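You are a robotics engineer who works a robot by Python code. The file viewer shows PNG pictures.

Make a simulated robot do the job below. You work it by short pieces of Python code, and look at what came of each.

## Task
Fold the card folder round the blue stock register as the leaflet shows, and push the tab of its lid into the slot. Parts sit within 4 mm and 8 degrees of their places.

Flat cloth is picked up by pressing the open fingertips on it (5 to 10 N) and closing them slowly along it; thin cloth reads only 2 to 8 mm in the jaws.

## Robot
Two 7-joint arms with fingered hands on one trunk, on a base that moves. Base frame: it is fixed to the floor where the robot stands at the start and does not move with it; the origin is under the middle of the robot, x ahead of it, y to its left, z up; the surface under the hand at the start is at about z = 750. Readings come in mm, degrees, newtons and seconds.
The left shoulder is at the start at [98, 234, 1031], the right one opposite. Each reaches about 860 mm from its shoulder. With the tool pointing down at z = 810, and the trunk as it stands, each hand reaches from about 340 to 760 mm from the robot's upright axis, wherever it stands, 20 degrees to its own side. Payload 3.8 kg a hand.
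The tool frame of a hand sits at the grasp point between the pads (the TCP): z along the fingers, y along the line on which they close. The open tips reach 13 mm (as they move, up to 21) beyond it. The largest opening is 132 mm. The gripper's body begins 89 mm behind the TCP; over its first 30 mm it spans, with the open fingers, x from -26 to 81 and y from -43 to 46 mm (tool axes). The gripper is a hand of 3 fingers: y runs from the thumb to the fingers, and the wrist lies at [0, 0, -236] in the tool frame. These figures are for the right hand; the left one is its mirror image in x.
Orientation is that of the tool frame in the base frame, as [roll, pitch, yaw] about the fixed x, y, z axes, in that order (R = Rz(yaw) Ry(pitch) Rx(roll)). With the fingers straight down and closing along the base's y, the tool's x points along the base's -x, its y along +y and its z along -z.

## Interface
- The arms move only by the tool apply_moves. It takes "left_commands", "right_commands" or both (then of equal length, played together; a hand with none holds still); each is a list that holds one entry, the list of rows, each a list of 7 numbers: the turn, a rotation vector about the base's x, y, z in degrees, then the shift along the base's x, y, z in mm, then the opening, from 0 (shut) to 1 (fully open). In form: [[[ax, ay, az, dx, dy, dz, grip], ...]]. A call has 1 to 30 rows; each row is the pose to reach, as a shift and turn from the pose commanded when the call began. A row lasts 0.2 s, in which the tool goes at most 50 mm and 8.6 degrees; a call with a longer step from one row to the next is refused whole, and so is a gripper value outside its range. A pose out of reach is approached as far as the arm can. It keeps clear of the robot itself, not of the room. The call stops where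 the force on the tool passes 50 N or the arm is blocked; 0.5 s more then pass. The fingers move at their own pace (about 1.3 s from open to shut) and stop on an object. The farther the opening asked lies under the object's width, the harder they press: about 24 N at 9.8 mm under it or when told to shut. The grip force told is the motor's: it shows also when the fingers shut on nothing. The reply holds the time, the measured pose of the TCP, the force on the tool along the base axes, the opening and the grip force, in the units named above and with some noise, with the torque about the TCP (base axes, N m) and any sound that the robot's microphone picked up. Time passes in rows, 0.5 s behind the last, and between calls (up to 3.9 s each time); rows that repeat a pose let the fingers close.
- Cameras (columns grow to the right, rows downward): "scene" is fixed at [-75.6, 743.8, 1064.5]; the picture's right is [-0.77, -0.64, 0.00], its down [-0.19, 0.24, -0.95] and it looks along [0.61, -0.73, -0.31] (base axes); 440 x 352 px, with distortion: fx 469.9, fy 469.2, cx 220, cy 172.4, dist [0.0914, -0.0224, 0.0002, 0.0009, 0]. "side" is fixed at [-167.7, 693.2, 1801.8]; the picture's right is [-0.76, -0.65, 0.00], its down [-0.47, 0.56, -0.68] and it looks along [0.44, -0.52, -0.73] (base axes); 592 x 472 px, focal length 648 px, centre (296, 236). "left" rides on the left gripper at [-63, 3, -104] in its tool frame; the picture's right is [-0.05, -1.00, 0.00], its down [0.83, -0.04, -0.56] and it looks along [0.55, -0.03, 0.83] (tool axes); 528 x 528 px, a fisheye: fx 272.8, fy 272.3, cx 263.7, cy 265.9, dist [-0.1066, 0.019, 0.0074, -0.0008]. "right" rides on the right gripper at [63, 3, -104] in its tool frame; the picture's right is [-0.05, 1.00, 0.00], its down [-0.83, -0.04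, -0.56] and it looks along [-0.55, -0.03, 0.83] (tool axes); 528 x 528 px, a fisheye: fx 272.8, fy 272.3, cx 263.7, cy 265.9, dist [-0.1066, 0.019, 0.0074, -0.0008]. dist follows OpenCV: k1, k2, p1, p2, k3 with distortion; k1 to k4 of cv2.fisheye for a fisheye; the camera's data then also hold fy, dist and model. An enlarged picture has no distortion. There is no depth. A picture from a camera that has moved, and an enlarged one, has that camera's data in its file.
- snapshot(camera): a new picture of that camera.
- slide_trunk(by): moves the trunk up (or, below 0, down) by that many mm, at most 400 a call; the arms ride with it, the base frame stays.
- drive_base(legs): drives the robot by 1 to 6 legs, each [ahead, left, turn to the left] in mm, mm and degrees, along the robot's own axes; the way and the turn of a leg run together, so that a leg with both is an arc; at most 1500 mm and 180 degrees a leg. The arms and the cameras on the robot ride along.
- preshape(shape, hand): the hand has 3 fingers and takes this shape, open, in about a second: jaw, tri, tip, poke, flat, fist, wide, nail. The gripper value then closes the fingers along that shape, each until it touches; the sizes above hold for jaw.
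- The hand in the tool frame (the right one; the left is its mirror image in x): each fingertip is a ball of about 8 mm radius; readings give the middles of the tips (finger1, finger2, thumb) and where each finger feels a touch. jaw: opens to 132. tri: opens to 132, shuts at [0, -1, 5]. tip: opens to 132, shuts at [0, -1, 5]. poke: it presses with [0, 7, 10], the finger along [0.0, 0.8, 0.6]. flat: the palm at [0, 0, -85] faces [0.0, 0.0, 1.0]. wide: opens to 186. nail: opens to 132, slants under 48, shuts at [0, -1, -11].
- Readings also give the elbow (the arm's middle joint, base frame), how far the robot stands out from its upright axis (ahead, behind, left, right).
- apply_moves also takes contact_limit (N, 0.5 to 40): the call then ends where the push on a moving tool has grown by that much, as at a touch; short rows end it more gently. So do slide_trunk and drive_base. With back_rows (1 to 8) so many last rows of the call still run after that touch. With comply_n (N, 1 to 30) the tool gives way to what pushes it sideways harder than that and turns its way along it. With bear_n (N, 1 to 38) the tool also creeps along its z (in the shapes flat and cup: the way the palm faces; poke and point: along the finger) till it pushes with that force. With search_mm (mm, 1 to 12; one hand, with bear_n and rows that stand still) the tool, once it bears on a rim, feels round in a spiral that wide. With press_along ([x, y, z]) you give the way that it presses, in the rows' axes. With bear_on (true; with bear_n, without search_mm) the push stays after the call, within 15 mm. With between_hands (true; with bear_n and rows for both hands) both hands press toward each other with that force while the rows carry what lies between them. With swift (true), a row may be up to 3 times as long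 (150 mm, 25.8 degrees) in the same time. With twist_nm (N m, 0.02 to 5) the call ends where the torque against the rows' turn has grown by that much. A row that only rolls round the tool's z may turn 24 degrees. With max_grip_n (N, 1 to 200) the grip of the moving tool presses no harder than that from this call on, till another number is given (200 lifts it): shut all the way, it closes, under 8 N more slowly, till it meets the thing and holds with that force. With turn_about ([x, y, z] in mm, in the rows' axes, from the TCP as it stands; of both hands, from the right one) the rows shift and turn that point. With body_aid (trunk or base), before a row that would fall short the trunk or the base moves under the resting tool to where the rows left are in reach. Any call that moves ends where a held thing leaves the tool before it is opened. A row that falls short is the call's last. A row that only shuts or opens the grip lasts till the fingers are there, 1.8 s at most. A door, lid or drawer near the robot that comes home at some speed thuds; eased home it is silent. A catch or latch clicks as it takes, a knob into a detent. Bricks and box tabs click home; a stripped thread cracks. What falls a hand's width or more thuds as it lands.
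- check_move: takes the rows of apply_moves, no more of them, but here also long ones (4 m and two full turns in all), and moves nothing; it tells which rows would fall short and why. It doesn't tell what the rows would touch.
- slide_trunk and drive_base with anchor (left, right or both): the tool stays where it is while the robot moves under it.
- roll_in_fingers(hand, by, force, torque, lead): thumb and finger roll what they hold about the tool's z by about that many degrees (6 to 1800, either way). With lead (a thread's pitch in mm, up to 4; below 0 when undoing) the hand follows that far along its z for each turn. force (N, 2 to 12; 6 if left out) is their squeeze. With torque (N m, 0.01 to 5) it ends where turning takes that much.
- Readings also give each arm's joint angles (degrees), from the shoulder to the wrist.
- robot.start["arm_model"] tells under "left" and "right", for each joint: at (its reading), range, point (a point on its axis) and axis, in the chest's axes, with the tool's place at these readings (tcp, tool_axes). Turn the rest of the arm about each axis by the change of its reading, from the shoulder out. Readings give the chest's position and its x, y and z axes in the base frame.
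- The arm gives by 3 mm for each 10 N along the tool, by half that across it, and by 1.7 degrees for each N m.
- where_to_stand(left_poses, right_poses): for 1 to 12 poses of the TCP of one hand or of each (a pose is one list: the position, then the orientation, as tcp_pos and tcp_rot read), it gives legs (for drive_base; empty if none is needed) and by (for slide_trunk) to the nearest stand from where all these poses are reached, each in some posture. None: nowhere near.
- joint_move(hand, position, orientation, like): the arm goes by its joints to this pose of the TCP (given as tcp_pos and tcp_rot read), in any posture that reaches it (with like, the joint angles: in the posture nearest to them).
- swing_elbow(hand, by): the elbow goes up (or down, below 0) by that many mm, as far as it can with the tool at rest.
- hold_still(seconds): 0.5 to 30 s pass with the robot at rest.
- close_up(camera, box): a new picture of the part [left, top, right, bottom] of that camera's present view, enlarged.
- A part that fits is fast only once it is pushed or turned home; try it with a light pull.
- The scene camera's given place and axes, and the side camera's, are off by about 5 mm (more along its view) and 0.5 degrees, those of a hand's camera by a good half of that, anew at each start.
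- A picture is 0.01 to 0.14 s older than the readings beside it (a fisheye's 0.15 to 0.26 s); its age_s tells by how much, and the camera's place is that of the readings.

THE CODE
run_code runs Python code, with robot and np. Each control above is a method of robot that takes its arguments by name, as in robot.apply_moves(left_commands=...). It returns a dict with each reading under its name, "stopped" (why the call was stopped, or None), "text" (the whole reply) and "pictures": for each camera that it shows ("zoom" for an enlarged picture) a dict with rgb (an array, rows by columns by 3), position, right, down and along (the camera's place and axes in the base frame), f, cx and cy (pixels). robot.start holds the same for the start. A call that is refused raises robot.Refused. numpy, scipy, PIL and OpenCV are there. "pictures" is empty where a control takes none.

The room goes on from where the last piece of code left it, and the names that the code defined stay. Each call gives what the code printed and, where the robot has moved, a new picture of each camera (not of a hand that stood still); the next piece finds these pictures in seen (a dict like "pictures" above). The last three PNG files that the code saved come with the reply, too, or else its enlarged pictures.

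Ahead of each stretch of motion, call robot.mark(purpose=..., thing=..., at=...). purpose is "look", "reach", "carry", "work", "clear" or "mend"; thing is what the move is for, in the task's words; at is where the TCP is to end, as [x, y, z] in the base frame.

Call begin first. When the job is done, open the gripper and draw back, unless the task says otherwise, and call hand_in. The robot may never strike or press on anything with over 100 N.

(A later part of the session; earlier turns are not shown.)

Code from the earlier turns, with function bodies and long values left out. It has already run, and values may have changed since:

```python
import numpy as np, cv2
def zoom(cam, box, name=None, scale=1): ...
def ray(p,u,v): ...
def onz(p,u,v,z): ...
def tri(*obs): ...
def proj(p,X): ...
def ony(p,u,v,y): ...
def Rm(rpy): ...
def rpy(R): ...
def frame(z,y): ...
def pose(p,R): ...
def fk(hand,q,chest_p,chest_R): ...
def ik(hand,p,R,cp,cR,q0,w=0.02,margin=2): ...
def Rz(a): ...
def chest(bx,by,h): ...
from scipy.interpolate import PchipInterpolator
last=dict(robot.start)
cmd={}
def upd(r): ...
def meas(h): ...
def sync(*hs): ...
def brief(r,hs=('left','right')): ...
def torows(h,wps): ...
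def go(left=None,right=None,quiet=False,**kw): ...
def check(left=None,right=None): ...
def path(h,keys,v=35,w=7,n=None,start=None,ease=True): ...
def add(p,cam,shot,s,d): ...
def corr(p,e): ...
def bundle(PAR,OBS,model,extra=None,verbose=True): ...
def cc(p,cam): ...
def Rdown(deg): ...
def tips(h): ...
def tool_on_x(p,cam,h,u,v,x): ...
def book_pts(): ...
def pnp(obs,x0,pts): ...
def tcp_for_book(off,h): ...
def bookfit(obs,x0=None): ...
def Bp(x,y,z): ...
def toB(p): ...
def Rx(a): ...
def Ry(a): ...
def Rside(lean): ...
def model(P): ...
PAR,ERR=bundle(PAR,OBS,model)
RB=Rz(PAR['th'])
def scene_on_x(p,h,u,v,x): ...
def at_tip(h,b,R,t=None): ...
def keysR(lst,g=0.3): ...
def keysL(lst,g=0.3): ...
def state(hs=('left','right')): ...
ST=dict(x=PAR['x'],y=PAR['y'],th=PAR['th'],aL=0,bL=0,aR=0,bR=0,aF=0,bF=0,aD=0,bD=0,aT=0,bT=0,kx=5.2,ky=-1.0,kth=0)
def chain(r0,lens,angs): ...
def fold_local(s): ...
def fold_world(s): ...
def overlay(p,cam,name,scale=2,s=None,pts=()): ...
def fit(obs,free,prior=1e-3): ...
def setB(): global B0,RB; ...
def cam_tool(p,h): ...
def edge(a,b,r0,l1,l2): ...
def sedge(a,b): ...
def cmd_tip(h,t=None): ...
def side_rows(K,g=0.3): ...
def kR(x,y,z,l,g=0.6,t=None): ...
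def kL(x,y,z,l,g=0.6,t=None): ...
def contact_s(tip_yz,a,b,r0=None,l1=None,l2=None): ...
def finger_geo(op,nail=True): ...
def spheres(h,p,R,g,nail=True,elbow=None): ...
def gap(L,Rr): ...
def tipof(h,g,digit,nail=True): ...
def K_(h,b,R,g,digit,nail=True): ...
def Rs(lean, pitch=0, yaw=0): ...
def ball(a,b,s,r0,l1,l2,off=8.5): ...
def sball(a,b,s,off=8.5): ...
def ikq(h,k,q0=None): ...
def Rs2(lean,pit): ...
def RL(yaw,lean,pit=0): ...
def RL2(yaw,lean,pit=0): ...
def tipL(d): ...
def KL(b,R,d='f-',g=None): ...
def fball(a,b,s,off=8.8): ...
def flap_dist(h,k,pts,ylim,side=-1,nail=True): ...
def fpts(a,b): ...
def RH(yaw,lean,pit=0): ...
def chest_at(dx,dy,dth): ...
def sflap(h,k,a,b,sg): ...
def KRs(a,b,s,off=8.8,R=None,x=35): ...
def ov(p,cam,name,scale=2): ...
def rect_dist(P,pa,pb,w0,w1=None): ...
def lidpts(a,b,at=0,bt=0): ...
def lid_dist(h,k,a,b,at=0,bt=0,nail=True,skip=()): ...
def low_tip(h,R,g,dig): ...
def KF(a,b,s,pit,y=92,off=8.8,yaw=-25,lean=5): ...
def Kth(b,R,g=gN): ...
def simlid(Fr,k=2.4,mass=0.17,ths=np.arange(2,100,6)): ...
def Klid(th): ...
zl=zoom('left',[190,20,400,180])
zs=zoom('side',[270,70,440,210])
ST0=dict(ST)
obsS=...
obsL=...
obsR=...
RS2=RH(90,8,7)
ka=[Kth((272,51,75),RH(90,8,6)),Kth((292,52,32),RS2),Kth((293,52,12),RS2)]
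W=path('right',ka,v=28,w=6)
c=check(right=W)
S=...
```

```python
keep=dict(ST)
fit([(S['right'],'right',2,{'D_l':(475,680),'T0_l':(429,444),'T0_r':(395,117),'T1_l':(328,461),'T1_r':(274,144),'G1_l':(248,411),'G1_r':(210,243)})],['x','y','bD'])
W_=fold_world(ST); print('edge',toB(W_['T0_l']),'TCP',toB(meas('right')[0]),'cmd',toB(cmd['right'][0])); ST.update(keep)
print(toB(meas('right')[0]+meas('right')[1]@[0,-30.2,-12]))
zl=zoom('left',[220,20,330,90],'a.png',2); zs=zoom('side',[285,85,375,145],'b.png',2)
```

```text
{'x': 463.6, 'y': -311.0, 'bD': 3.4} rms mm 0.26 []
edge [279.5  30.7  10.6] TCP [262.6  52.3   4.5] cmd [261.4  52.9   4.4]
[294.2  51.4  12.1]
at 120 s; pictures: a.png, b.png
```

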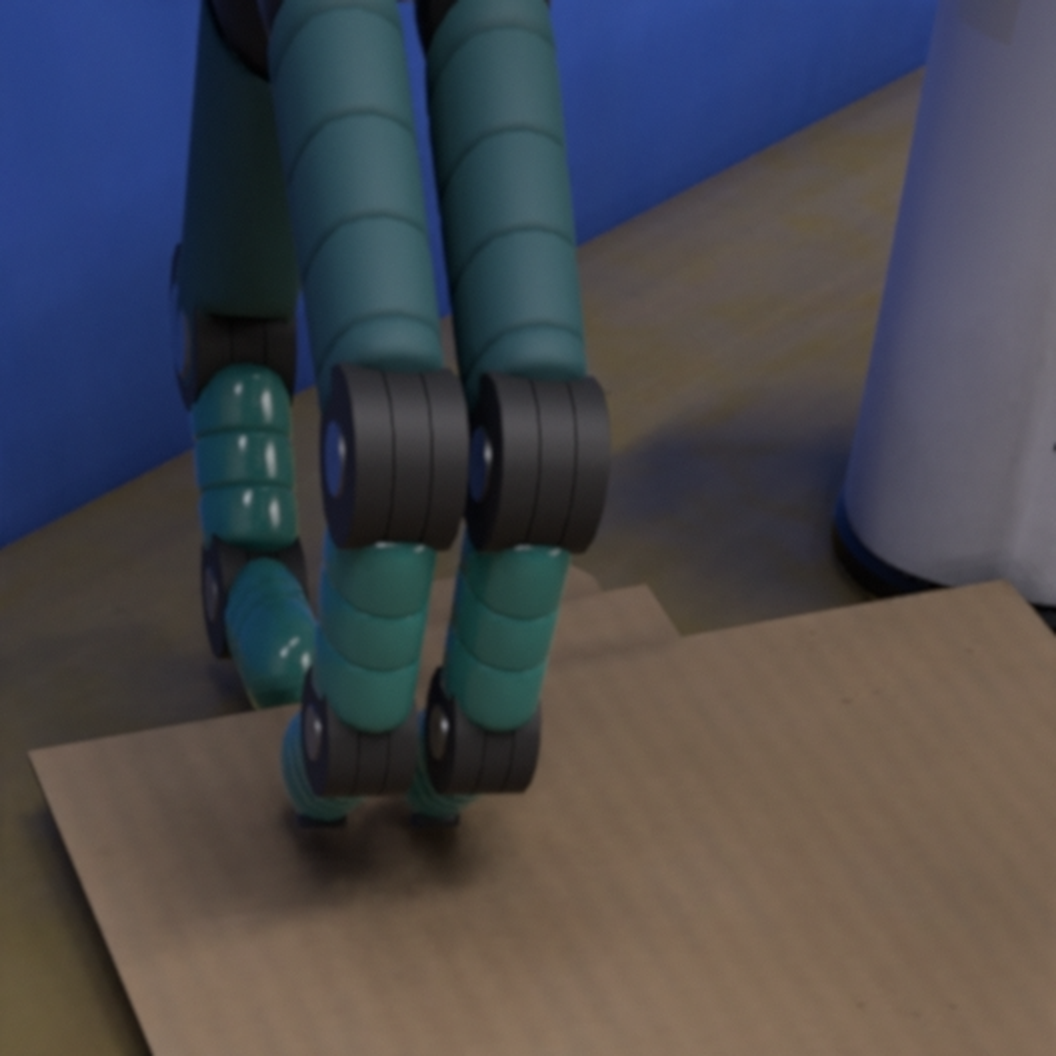

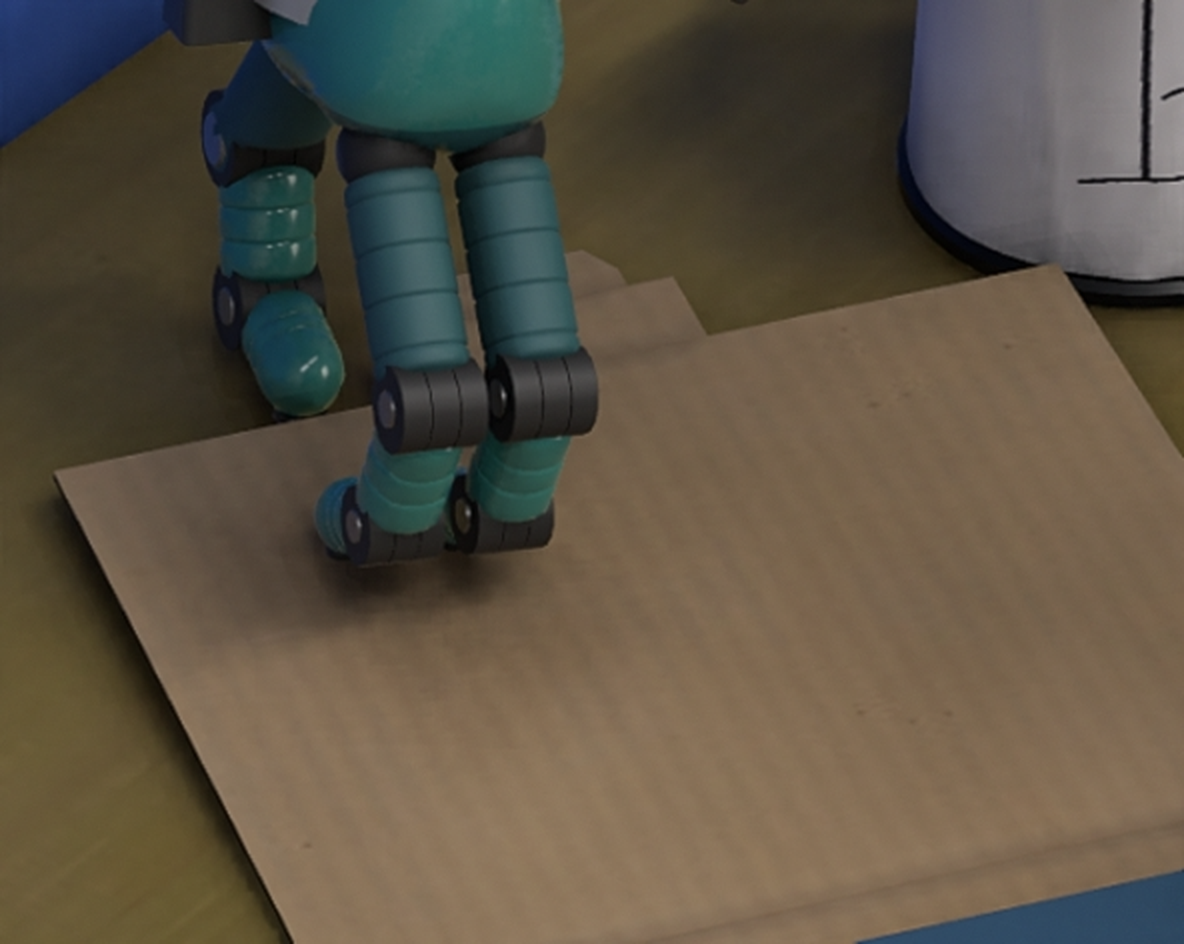

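```python
RS3=RH(90,11.5,7)
ka=[Kth((289.5,52,13.2),RH(90,10.5,7)),Kth((285.0,52,12.9),RS3)]
W=path('right',ka,n=4)+[ka[-1]]*3
c=check(right=W); print(ikq('right',W[-1]))
if 'every row' in c['text']:
    robot.mark(purpose='mend',thing='lid of the card folder',at=W[-1][0].tolist())
    r=go(right=W); state(); print(np.array(last['right_contact_force'])@RB)
    z=zoom('right',[110,200,280,330],'a.png',2); zl=zoom('left',[220,20,330,90],'b.png',2)
```

```text
every row is in reach
right fingertips at the last pose, as now bent (base frame): [[678.0, -391.0, 773.0], [691.0, -370.0, 776.0], [737.0, -410.0, 764.0]]
(array([ 107.,   46.,  -65.,   32.,   97.,  -90., -129.]), np.float64(0.0), np.float64(0.0), array([300.,  24., 237.]))
t 121.9 stopped: None
  right [709.3, -392.4, 758.0] [168.5, 6.9, -120.4] F [1.7, -1.2, 0.4] open 43.0 gf 0.1 tips [[12.1, 30.0, -10.7], [-12.2, 30.1, -11.3], [0.3, -31.3, -12.3]] q [107.1, 46.2, -65.0, 31.1, 96.3, -90.0, -129.8]
  | left_touch: [-, -, [5.0, -54.2, 13.0]]
  | right_touch: [-, -, [1.0, -24.6, -9.9]]
  | right joints allow a turn about the tool's z of: [300.0, -40.0]
left tips(B) [array([ -8. , 177.8,  50.3]), array([-20.8, 184.2,  29.5]), array([-50.2,  90.8,  38. ])] F [-1.8, 1.7, 8.7] T [-0.36, 0.37, -0.12]
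right tips(B) [array([225.8,  38.7,  21.9]), array([225.9,  62.8,  25.4]), array([286.2,  51.7,  12.7])] F [1.7, -1.2, 0.4] T [0.02, 0.04, -0.01]
[ 2.1 -0.2  0.4]
at 122 s; pictures: scene, right, side, a.png, b.png
```

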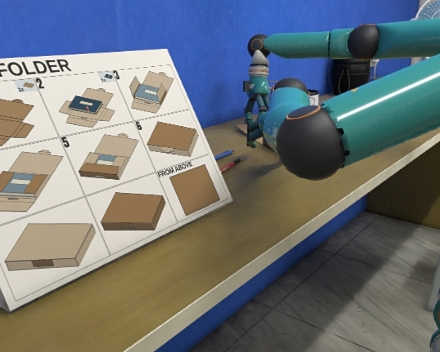

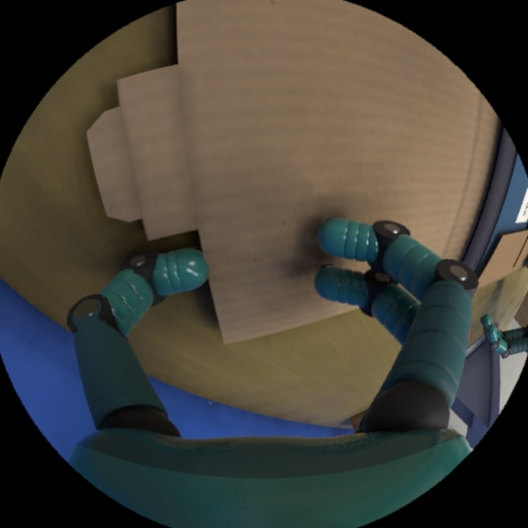

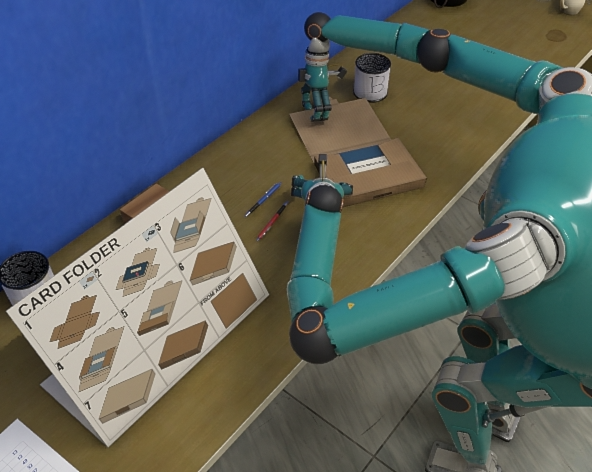

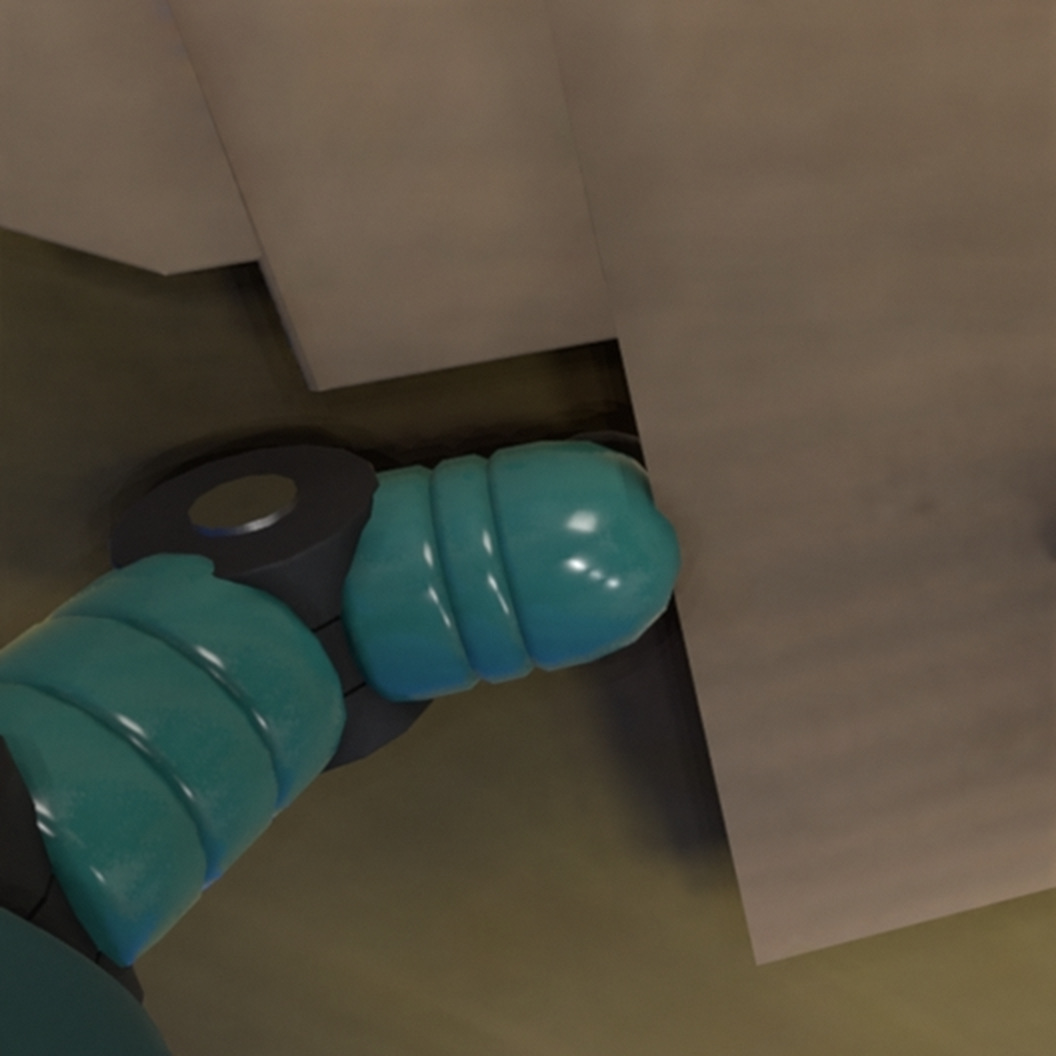

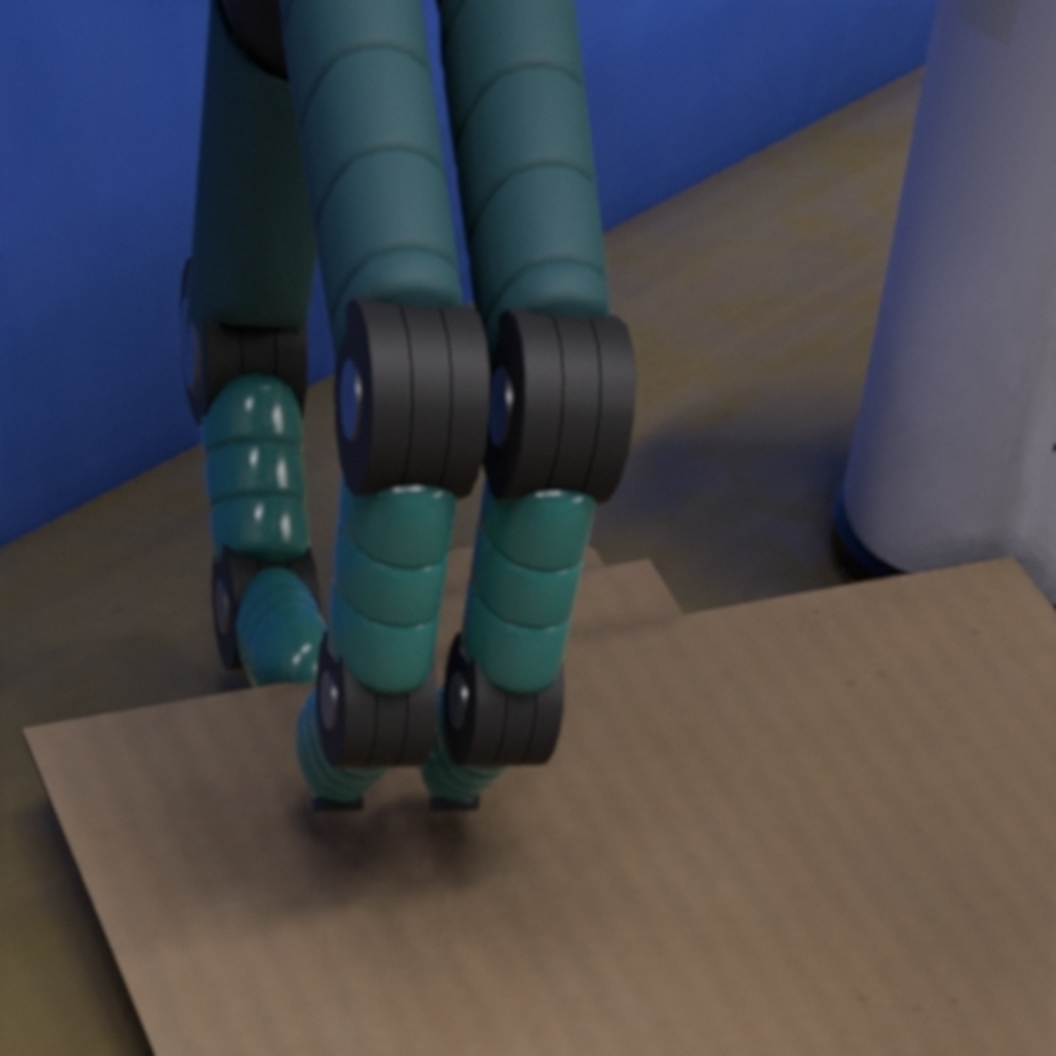

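```python
CX=285.0-7.3+1.1-np.sqrt(166**2-12.8**2); print(CX)
LAM=[4.4,8,15,25,35,45,55,65,75]
LEAN=[11.5,11.5,13,17,22,26,28,29,29]; PIT=[7,7,8,10,12,13,12,10,8]; INT=[1.1,1.9,2.2,2.3,2.4,2.5,2.5,2.5,2.5]; EXT=[0,0,0,0,0,0,1.5,5,8]
def Kl2(lam):
    f=lambda a: float(PchipInterpolator(LAM,a)(lam))
    L=f(LEAN); a=np.radians(lam); u=np.array([np.cos(a),np.sin(a)]); d=np.radians(L-11.5)
    q=np.array([CX,0])+(166-f(INT)-f(EXT))*u+7.3*np.array([np.cos(d),-np.sin(d)])
    return Kth((q[0],52,q[1]+0.1),RH(90,L,f(PIT)))
lams=[5.2,7,10,14,18.5,23,28,33,38,43,48,53,58,63,68,72,75]
W=[Kl2(l) for l in lams]
for l,k in zip(lams,W): print(l,toB(k[0]+k[1]@[0,-30.2,-12]).round(1),lid_dist('right',k,0,l,skip=('th_dist',)),ikq('right',k)[0])
c=check(right=W)
```

```text
113.29422970784373
5.2 [284.6  52.   15. ] (4.9, 'f_dist') [ 107.   47.  -65.   32.   96.  -90. -129.]
7 [283.6  52.   20.1] (6.5, 'f_dist') [ 107.   47.  -65.   33.   96.  -90. -128.]
10 [282.1  52.   28.5] (9.1, 'th_mid') [ 108.   48.  -65.   35.   97.  -91. -127.]
14 [279.5  52.   39.6] (9.1, 'th_mid') [ 108.   49.  -64.   35.   98.  -92. -127.]
18.5 [275.9  52.   51.7] (9.5, 'th_mid') [ 109.   49.  -63.   36.   99.  -94. -127.]
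23 [271.3  52.   63.5] (10.4, 'th_mid') [ 110.   50.  -62.   35.  100.  -96. -128.]
28 [265.1  52.   76.1] (11.8, 'th_mid') [ 110.   50.  -61.   35.  102.  -98. -128.]
33 [257.7  52.   88. ] (13.3, 'th_mid') [ 111.   50.  -60.   34.  104. -100. -128.]
38 [249.3  52.   99.3] (15.1, 'th_mid') [ 111.   51.  -59.   35.  105. -102. -127.]
43 [240.   52.  109.9] (16.3, 'th_mid') [ 111.   52.  -58.   36.  107. -103. -126.]
48 [229.6  52.  119.5] (16.4, 'th_mid') [ 111.   53.  -58.   39.  109. -104. -124.]
53 [218.1  52.  127.8] (16.3, 'th_mid') [ 111.   54.  -57.   42.  110. -105. -121.]
58 [205.7  52.  134.6] (16.2, 'th_mid') [ 111.   55.  -57.   46.  111. -105. -117.]
63 [192.5  52.  139.8] (16.4, 'th_mid') [ 111.   55.  -58.   49.  112. -105. -114.]
68 [179.3  52.  144. ] (17.0, 'th_mid') [ 111.   56.  -58.   54.  114. -105. -110.]
72 [168.6  52.  146.6] (17.4, 'th_mid') [ 111.   57.  -58.   57.  114. -105. -107.]
75 [160.5  52.  148.1] (17.7, 'th_mid') [ 111.   57.  -58.   59.  115. -104. -106.]
every row is in reach
right fingertips at the last pose, as now bent (base frame): [[575.0, -333.0, 925.0], [587.0, -312.0, 929.0], [630.0, -347.0, 898.0]]
at 122 s; pictures: scene, side
```

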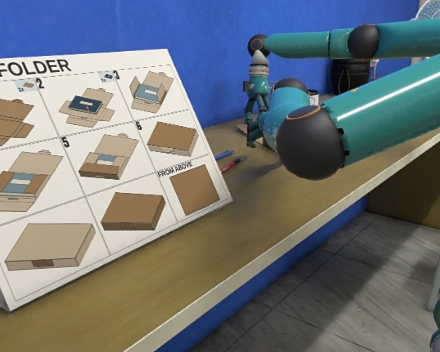

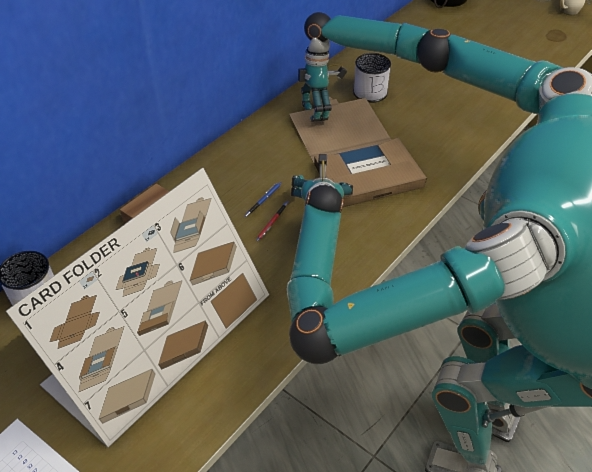

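```python
robot.mark(purpose='work',thing='lid of the card folder',at=W[-1][0].tolist())
r=go(right=W); state(); print(np.array(last['right_contact_force'])@RB)
S={c:robot.snapshot(camera=c)['pictures'][c] for c in ['left','right']}
ST.update(aD=25,bD=52)
ov(S['left'],'left','a.png'); zs=zoom('side',[270,30,440,210]); overlay(zs,'side','b.png',2)
```

```text
t 125.6 stopped: None
  right [600.7, -330.5, 903.5] [150.9, 8.1, -120.3] F [1.2, -0.6, -0.2] open 42.9 gf 0.0 tips [[12.1, 30.0, -10.7], [-12.2, 30.1, -11.3], [0.5, -31.3, -11.5]] q [111.0, 57.4, -58.2, 58.7, 115.1, -104.2, -106.0]
  | left_touch: [-, -, [4.2, -53.8, 13.3]]
  | right_touch: [-, -, [-0.6, -23.0, -10.4]]
  | right joints allow a turn about the tool's z of: [290.0, -70.0]
left tips(B) [array([ -7.6, 177.8,  50. ]), array([-20.4, 184.1,  29.3]), array([-49.8,  90.7,  37.6])] F [-1.2, 0.5, 8.7] T [-0.32, 0.36, -0.08]
right tips(B) [array([107.1,  35.8, 174.5]), array([107.3,  59.8, 178.5]), array([161.1,  51.5, 147.3])] F [1.2, -0.6, -0.2] T [-0.01, 0.02, -0.03]
[ 1.3  0.1 -0.2]
at 126 s; pictures: scene, right, side, a.png, b.png
```

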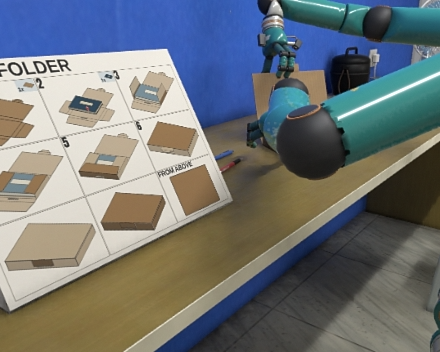

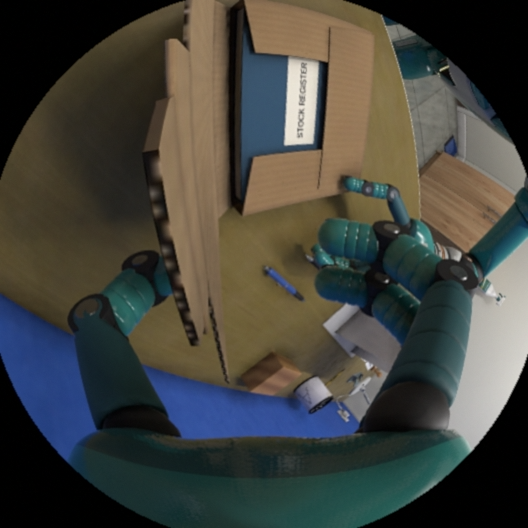

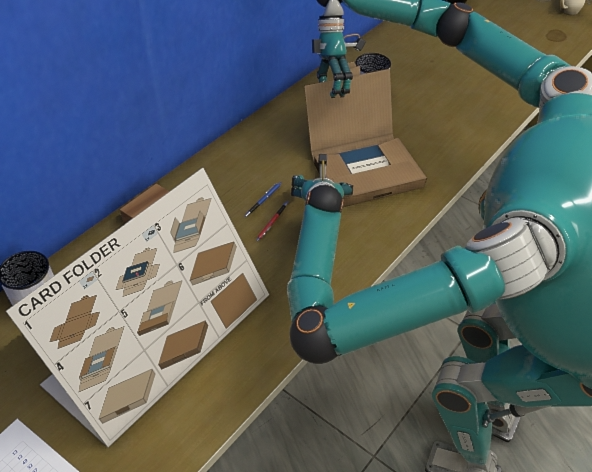

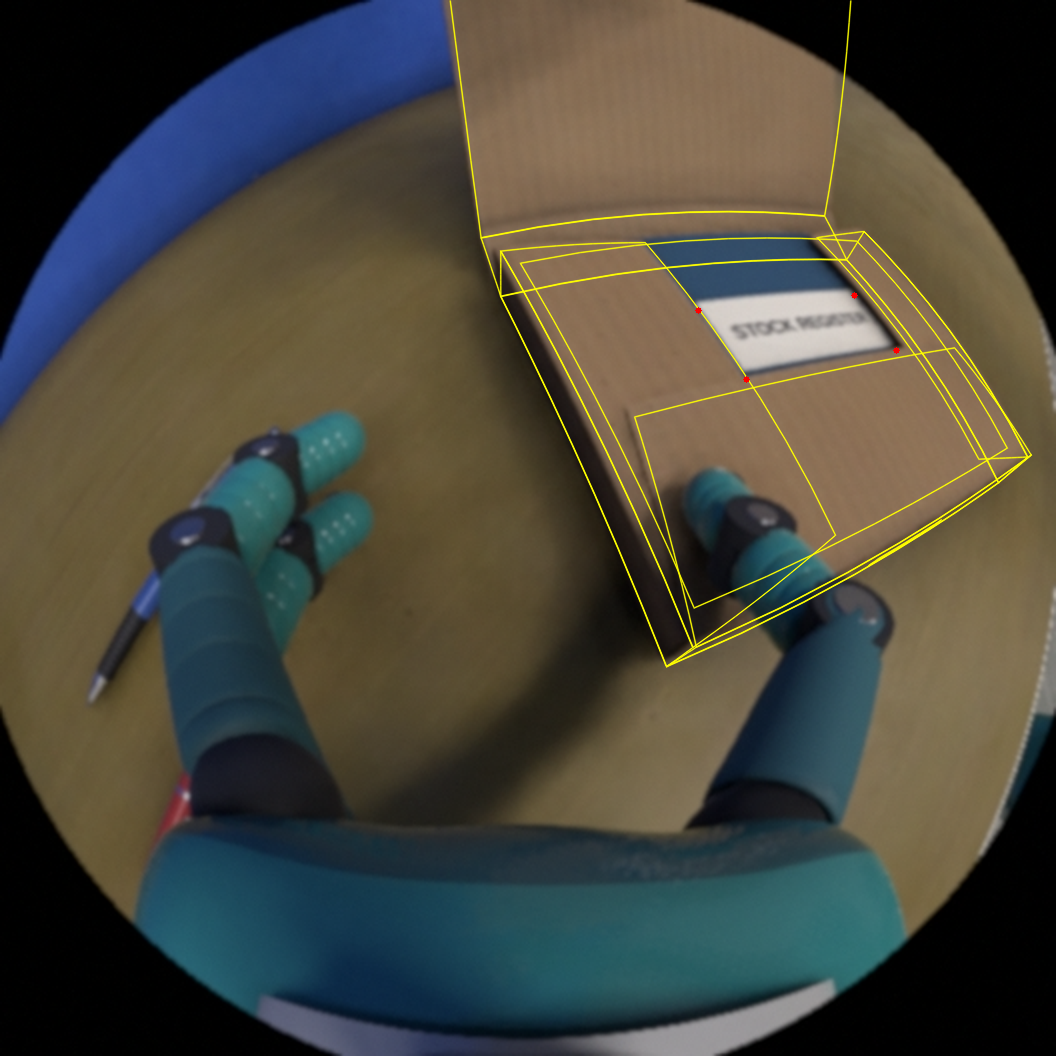

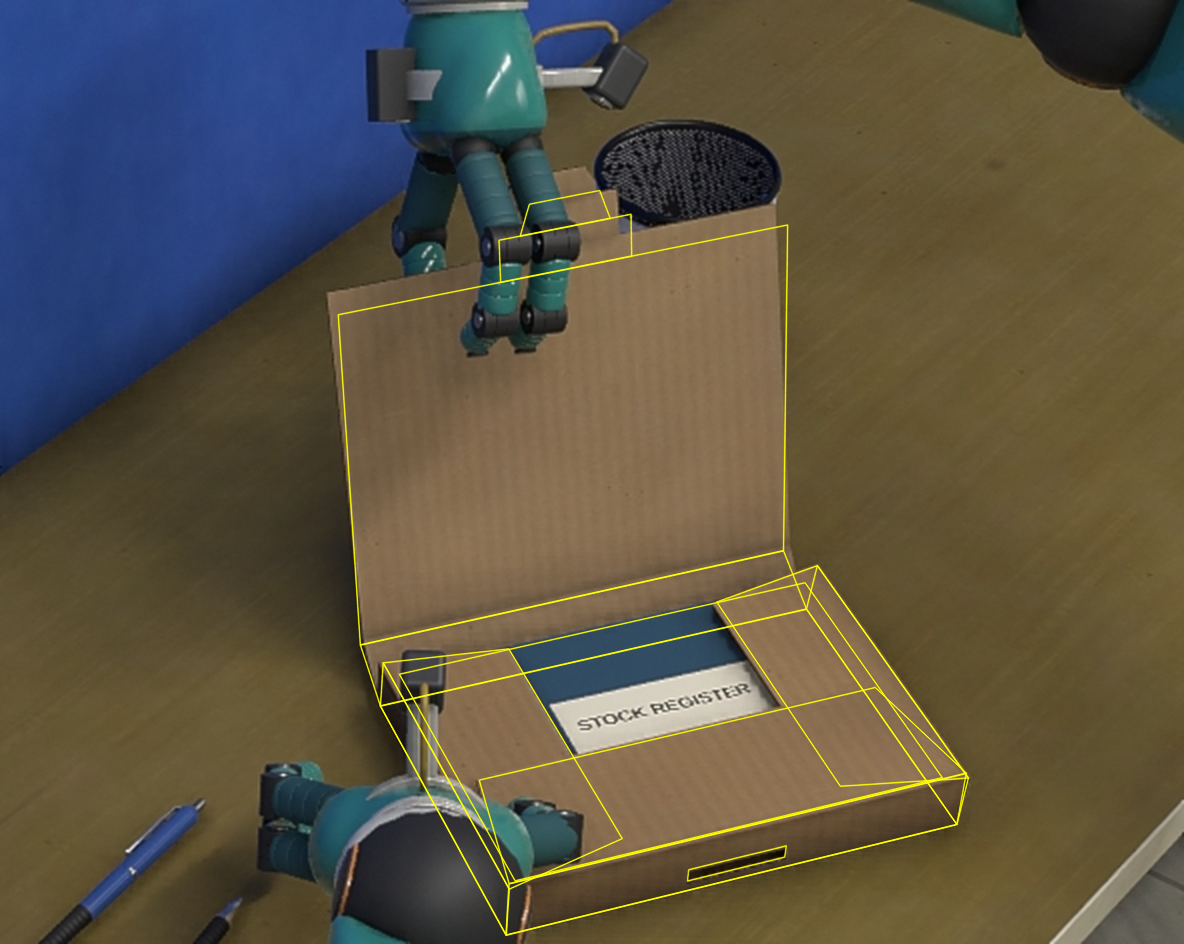

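```python
fit([(zs,'side',2,{'D_l':(328,293),'D_r':(775,204),'T1_r':(617,189),'G1_r':(584,168),'Dc_l':(361,645),'Dc_r':(786,548)})],['aD','bD'])
print(contact_s((161.1,147.3),ST['aD'],ST['bD'],PAR['a'],PAR['dw'],PAR['dl']))
def KD(a,b,s,y,lean,pit=0,off=8.8,yaw=90):
    q=ball(a,b,s,PAR['a'],PAR['dw'],PAR['dl'],off); return Kth((q[0],y,q[1]),RH(yaw,lean,pit))
seqD=[(30,53,26,38,28,7),(40,58,25,0,27,5),(50,63,25,-42,25,3),(60,68,26,-66,23,2),(70,75,28,-72,22,0),(80,80,31,-74,21,0),(85,81.5,34,-74,20,0)]
KL_=(cmd['left'][0],cmd['left'][1],0.6)
kd=[KD(*q) for q in seqD]
for q,k in zip(seqD,kd): print(q,toB(k[0]+k[1]@[0,-30.2,-12]).round(0),lid_dist('right',k,q[0],q[1],skip=('th_dist',)),lid_dist('left',KL_,q[0],q[1]),gap(KL_,k),ikq('right',k)[0])
W=path('right',kd,v=20,w=6); print(len(W)); check(right=W);
```

```text
{'aD': 39.0, 'bD': 31.2} rms mm 1.26 [('T1_r', [-0.5, 1.9]), ('Dc_l', [1.0, -2.9]), ('Dc_r', [1.1, -1.8])]
(np.float64(28.229614294572485), np.float64(8.29388056694236))
(30, 53, 26, 38, 28, 7) [135.  38. 154.] (14.8, 'palm') (113.6, 'f_dist') (164.9, 'cam', 'f_mid') [ 110.   61.  -57.   70.  117. -102.  -98.]
(40, 58, 25, 0, 27, 5) [ 95.   0. 162.] (19.8, 'th_mid') (113.6, 'f_dist') (163.0, 'cam', 'f_mid') [108.  69. -56.  87. 120. -99. -89.]
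(50, 63, 25, -42, 25, 3) [ 55. -42. 158.] (18.4, 'th_mid') (107.0, 'f_dist') (176.2, 'cam', 'f_mid') [106.  76. -56. 103. 122. -95. -81.]
(60, 68, 26, -66, 23, 2) [ 18. -66. 144.] (15.8, 'th_mid') (71.7, 'cam') (172.5, 'th_prox', 'f_dist') [105.  80. -56. 114. 122. -91. -75.]
(70, 75, 28, -72, 22, 0) [-16. -72. 117.] (11.4, 'th_mid') (46.1, 'cam') (155.5, 'th_prox', 'f_dist') [103.  78. -58. 121. 119. -87. -68.]
(80, 80, 31, -74, 21, 0) [-37. -74.  87.] (6.5, 'th_mid') (24.0, 'th_prox') (144.8, 'th_prox', 'f_dist') [100.  76. -59. 126. 113. -84. -63.]
(85, 81.5, 34, -74, 20, 0) [-42. -74.  72.] (4.5, 'th_mid') (5.0, 'th_mid') (141.4, 'th_prox', 'f_dist') [ 99.  75. -59. 127. 110. -83. -62.]
18
every row is in reach
right fingertips at the last pose, as now bent (base frame): [[335.0, -334.0, 842.0], [347.0, -313.0, 842.0], [391.0, -353.0, 822.0]]
at 126 s; pictures: scene, side
```

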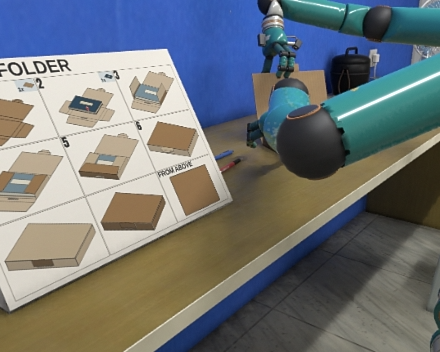

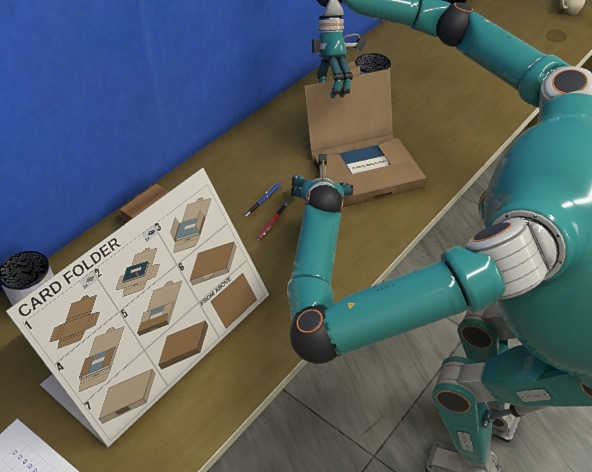

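```python
seqD=[(42,42,23,40,28,7),(52,49,22,2,27,5),(61,55,22,-42,25,3),(70,61,23,-66,23,2),(78,69,26,-73,22,0),(84,76,30,-75,21,0),(86,79,33,-75,20,0)]
kd=[KD(*q) for q in seqD]
for q,k in zip(seqD,kd): print(q,toB(k[0]+k[1]@[0,-30.2,-12]).round(0),lid_dist('right',k,q[0],q[1],skip=('th_dist',)),lid_dist('left',KL_,q[0],q[1]))
W=path('right',kd,v=19,w=6); print(len(W))
robot.mark(purpose='work',thing='lid of the card folder',at=W[-1][0].tolist())
r=go(right=W+[W[-1]]); state(); print(np.array(last['right_contact_force'])@RB)
S={c:robot.snapshot(camera=c)['pictures'][c] for c in ['left','right']}
ST.update(aD=86,bD=79)
ov(S['left'],'left','a.png'); ov(S['right'],'right','c.png'); zs=zoom('side',[290,90,460,230]); overlay(zs,'side','b.png',2)
```

```text
(42, 42, 23, 40, 28, 7) [129.  40. 163.] (18.4, 'palm') (113.6, 'f_dist')
(52, 49, 22, 2, 27, 5) [ 82.   2. 169.] (19.6, 'th_mid') (113.6, 'f_dist')
(61, 55, 22, -42, 25, 3) [ 42. -42. 162.] (17.9, 'th_mid') (100.3, 'cam')
(70, 61, 23, -66, 23, 2) [  5. -66. 144.] (15.1, 'th_mid') (61.4, 'cam')
(78, 69, 26, -73, 22, 0) [-25. -73. 116.] (10.7, 'th_mid') (43.3, 'cam')
(84, 76, 30, -75, 21, 0) [-40. -75.  87.] (6.5, 'th_mid') (22.5, 'th_prox')
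(86, 79, 33, -75, 20, 0) [-43. -75.  75.] (5.0, 'th_mid') (8.9, 'th_mid')
19
t 129.7 stopped: None
  right [360.5, -335.6, 826.0] [159.8, 0.0, -120.5] F [0.1, -0.6, -0.8] open 42.7 gf 0.0 tips [[12.1, 30.0, -10.7], [-12.2, 30.1, -11.3], [0.1, -30.9, -10.6]] q [99.7, 75.8, -60.4, 127.6, 111.0, -82.1, -62.3]
  | left_touch: [-, -, [4.9, -54.0, 13.5]]
  | right_touch: [-, -, [0.0, -32.1, -1.4]]
  | right joints allow a turn about the tool's z of: [240.0, -110.0]
left tips(B) [array([ -7.7, 177.7,  50.2]), array([-20.5, 184.1,  29.5]), array([-49.8,  90.6,  37.8])] F [-2.0, 0.3, 8.6] T [-0.32, 0.33, -0.09]
right tips(B) [array([-101. ,  -86.8,   95.4]), array([-100.8,  -62.5,   96. ]), array([-43.8, -74.9,  74.3])] F [0.1, -0.6, -0.8] T [-0.04, -0.03, -0.02]
[ 0.4 -0.5 -0.8]
at 130 s; pictures: scene, right, side, a.png, c.png, b.png
```

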